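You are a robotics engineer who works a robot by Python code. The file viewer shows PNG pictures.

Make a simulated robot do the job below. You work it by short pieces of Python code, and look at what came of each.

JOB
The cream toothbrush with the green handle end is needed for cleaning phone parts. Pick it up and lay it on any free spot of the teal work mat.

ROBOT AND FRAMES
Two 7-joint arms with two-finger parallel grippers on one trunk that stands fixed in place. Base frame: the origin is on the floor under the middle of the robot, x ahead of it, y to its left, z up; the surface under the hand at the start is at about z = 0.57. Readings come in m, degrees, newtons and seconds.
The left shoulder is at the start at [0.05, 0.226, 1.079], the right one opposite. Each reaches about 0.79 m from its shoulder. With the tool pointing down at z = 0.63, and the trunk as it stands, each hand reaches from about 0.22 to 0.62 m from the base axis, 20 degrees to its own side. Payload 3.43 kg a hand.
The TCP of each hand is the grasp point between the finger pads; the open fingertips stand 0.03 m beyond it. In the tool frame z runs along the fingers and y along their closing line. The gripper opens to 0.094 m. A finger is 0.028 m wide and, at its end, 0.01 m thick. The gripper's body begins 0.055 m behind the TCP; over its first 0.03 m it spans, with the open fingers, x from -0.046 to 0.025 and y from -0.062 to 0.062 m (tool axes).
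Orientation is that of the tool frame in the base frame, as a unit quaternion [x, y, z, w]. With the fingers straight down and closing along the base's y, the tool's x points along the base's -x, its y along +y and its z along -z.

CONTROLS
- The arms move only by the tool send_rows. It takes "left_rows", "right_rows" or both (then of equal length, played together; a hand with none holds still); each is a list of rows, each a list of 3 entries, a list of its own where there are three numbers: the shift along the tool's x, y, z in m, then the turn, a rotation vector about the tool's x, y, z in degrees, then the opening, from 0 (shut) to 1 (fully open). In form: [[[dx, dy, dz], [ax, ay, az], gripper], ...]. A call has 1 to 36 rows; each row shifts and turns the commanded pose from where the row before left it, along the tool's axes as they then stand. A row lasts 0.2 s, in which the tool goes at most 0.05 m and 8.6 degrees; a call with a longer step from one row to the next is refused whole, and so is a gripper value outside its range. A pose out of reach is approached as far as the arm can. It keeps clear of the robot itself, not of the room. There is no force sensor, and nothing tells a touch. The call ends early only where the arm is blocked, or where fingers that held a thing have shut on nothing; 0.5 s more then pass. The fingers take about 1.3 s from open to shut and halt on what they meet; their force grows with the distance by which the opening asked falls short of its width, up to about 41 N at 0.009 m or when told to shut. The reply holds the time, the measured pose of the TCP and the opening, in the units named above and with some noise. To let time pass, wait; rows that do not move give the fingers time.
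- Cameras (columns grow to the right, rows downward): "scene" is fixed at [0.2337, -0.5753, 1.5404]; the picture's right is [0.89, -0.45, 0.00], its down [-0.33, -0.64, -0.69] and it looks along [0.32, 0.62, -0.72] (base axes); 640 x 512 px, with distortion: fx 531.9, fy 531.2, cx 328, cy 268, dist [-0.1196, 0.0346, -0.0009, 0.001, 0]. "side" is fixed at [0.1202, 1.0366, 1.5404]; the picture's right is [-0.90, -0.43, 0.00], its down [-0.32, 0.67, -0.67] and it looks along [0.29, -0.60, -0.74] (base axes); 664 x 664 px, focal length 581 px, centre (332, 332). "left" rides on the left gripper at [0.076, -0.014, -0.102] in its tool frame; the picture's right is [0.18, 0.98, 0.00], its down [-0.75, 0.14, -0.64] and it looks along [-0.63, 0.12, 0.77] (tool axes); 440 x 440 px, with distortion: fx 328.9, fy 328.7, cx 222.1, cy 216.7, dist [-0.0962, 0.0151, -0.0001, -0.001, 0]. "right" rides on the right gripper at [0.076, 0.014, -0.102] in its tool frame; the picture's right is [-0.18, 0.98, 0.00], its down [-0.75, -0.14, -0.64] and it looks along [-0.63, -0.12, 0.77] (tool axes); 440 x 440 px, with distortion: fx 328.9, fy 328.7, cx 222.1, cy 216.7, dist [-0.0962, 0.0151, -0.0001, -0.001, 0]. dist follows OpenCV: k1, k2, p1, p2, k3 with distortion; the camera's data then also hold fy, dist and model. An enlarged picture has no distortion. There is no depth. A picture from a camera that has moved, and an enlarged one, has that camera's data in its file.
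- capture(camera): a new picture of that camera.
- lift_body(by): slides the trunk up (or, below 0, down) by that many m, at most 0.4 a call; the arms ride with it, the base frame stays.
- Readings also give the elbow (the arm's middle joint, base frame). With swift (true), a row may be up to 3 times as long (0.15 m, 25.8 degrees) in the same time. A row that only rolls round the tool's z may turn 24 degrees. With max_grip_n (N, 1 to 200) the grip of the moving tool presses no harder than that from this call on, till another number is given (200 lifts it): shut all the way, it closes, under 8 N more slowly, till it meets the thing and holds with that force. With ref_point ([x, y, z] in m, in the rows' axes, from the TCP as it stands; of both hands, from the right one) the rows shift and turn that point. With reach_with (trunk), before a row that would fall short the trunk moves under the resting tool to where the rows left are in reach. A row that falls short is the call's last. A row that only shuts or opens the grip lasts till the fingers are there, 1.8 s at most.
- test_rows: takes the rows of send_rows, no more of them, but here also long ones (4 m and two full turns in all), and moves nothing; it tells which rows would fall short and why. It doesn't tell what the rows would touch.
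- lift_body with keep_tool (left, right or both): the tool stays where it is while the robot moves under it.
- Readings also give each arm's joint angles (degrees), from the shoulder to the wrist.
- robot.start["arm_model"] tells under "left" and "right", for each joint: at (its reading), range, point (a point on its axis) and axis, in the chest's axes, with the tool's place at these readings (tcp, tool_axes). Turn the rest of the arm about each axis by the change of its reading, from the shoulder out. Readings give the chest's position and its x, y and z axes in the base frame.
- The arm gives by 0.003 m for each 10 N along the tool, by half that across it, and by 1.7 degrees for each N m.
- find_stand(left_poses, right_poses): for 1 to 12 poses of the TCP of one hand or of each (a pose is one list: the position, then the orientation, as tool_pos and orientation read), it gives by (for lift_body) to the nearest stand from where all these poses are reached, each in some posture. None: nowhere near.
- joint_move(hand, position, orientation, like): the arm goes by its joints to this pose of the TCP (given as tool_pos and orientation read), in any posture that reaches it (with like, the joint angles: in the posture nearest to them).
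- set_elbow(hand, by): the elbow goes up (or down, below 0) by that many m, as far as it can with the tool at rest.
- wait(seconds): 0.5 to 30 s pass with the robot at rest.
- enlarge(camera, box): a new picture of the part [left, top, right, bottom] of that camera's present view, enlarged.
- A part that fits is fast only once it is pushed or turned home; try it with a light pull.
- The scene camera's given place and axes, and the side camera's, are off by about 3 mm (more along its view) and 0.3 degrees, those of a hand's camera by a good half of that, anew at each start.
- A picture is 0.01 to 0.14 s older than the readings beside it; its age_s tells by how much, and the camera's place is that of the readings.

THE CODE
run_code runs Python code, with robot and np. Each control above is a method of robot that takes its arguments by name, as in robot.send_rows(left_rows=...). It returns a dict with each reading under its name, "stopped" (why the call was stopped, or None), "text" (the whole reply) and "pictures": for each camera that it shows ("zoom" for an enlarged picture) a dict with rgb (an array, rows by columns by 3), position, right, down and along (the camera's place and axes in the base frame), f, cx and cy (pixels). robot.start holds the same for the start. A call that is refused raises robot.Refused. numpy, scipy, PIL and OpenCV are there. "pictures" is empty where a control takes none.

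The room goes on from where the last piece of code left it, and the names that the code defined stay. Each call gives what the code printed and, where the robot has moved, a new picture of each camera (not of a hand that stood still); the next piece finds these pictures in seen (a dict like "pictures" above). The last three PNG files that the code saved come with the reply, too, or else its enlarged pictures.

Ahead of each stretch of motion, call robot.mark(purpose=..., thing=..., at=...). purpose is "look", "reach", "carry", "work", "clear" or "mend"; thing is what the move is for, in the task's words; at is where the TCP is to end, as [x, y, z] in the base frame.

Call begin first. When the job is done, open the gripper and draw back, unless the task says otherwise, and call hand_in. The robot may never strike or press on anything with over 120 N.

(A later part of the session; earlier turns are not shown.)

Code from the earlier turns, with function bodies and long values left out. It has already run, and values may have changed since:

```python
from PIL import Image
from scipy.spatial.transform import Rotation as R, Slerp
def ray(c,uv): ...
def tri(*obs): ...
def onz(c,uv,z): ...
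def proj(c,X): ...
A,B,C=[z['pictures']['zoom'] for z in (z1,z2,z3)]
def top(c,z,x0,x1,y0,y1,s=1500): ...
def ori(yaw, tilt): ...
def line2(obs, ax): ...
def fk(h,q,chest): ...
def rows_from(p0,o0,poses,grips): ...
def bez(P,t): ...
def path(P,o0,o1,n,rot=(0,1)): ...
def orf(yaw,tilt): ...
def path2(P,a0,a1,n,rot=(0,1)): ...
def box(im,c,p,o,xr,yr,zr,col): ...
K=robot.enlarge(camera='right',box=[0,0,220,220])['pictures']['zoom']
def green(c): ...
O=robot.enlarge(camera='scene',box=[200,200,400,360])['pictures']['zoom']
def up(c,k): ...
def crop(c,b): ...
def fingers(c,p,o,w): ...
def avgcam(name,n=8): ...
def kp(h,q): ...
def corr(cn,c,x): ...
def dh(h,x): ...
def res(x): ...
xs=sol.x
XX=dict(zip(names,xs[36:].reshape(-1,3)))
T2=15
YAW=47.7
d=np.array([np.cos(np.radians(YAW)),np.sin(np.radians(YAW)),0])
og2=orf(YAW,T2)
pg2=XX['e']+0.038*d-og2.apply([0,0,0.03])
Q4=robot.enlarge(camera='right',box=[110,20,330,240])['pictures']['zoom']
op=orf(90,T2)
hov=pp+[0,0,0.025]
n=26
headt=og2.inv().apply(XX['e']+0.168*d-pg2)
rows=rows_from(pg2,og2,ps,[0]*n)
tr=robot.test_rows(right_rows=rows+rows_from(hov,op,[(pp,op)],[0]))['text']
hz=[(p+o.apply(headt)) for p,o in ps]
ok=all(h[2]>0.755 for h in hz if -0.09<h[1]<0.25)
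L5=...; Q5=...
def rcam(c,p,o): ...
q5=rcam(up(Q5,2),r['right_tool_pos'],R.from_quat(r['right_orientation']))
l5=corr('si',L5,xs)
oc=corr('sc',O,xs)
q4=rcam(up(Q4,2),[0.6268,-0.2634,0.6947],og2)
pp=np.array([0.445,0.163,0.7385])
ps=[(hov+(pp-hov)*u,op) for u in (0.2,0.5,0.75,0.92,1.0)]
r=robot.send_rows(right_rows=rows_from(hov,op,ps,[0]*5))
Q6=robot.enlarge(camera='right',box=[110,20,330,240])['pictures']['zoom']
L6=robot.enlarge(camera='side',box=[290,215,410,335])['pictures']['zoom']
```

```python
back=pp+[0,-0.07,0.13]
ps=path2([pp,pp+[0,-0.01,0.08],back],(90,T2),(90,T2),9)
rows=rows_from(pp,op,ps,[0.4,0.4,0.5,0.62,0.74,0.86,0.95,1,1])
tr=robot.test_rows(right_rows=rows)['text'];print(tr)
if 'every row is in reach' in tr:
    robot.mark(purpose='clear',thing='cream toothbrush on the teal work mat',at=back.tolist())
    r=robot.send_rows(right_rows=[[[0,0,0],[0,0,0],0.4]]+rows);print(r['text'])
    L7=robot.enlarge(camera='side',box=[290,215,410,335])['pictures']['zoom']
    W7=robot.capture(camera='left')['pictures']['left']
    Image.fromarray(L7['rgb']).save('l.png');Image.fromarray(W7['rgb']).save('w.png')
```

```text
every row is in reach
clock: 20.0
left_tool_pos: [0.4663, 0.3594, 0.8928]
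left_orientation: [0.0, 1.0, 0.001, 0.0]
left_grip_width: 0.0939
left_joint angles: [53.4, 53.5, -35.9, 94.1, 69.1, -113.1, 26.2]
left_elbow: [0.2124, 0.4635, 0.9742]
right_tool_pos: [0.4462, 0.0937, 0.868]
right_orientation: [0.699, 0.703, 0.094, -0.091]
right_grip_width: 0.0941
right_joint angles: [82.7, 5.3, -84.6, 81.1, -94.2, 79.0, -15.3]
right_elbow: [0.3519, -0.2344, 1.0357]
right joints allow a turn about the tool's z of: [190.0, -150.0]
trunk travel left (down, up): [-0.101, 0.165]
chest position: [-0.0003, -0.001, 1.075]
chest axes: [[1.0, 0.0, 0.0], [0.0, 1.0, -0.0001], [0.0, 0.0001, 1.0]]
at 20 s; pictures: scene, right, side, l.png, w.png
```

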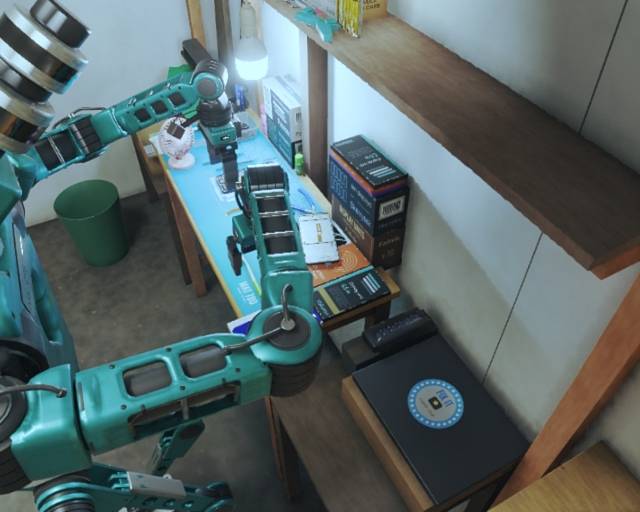

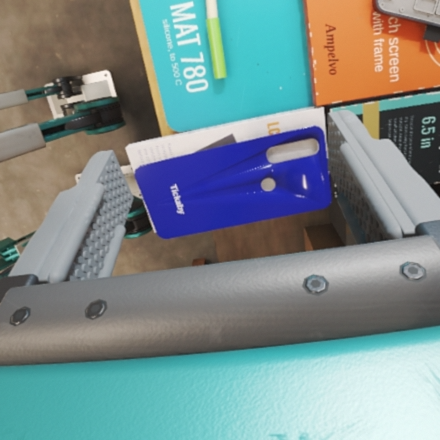

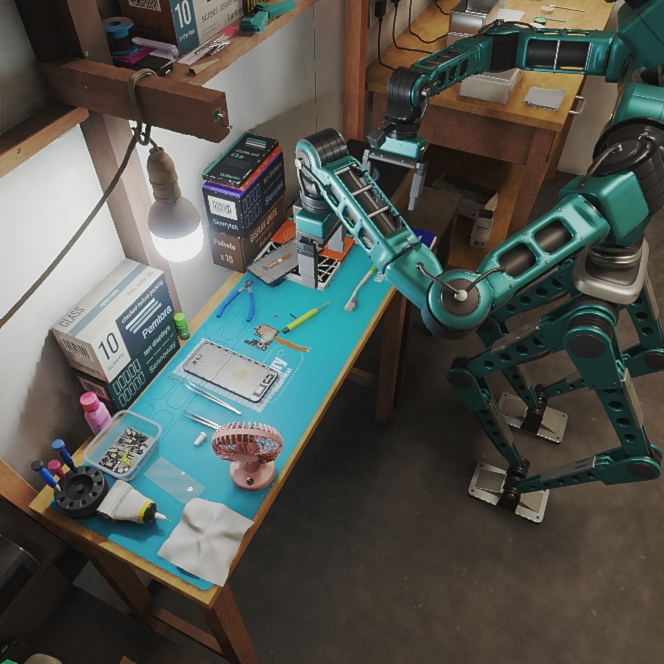

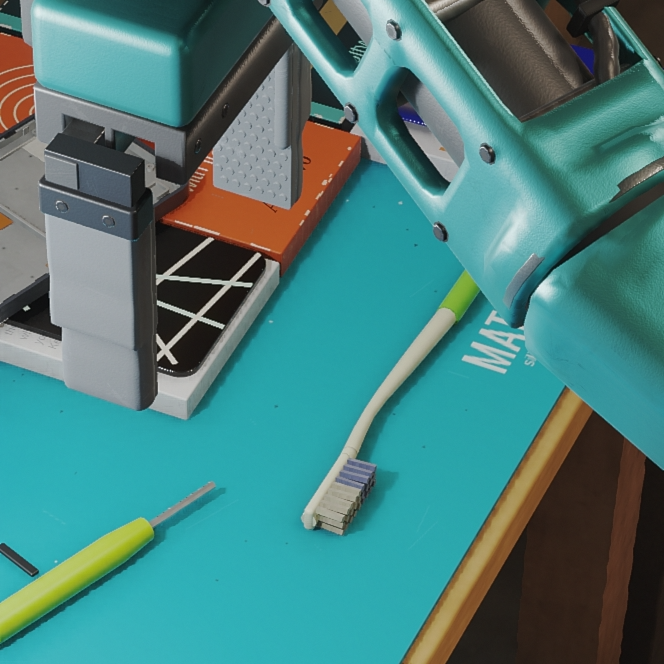

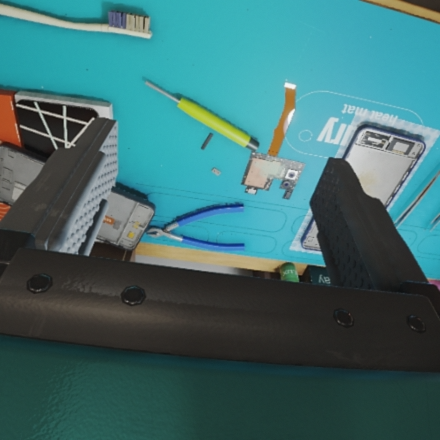

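Request:
hand_in()

```text
Handed in.
```

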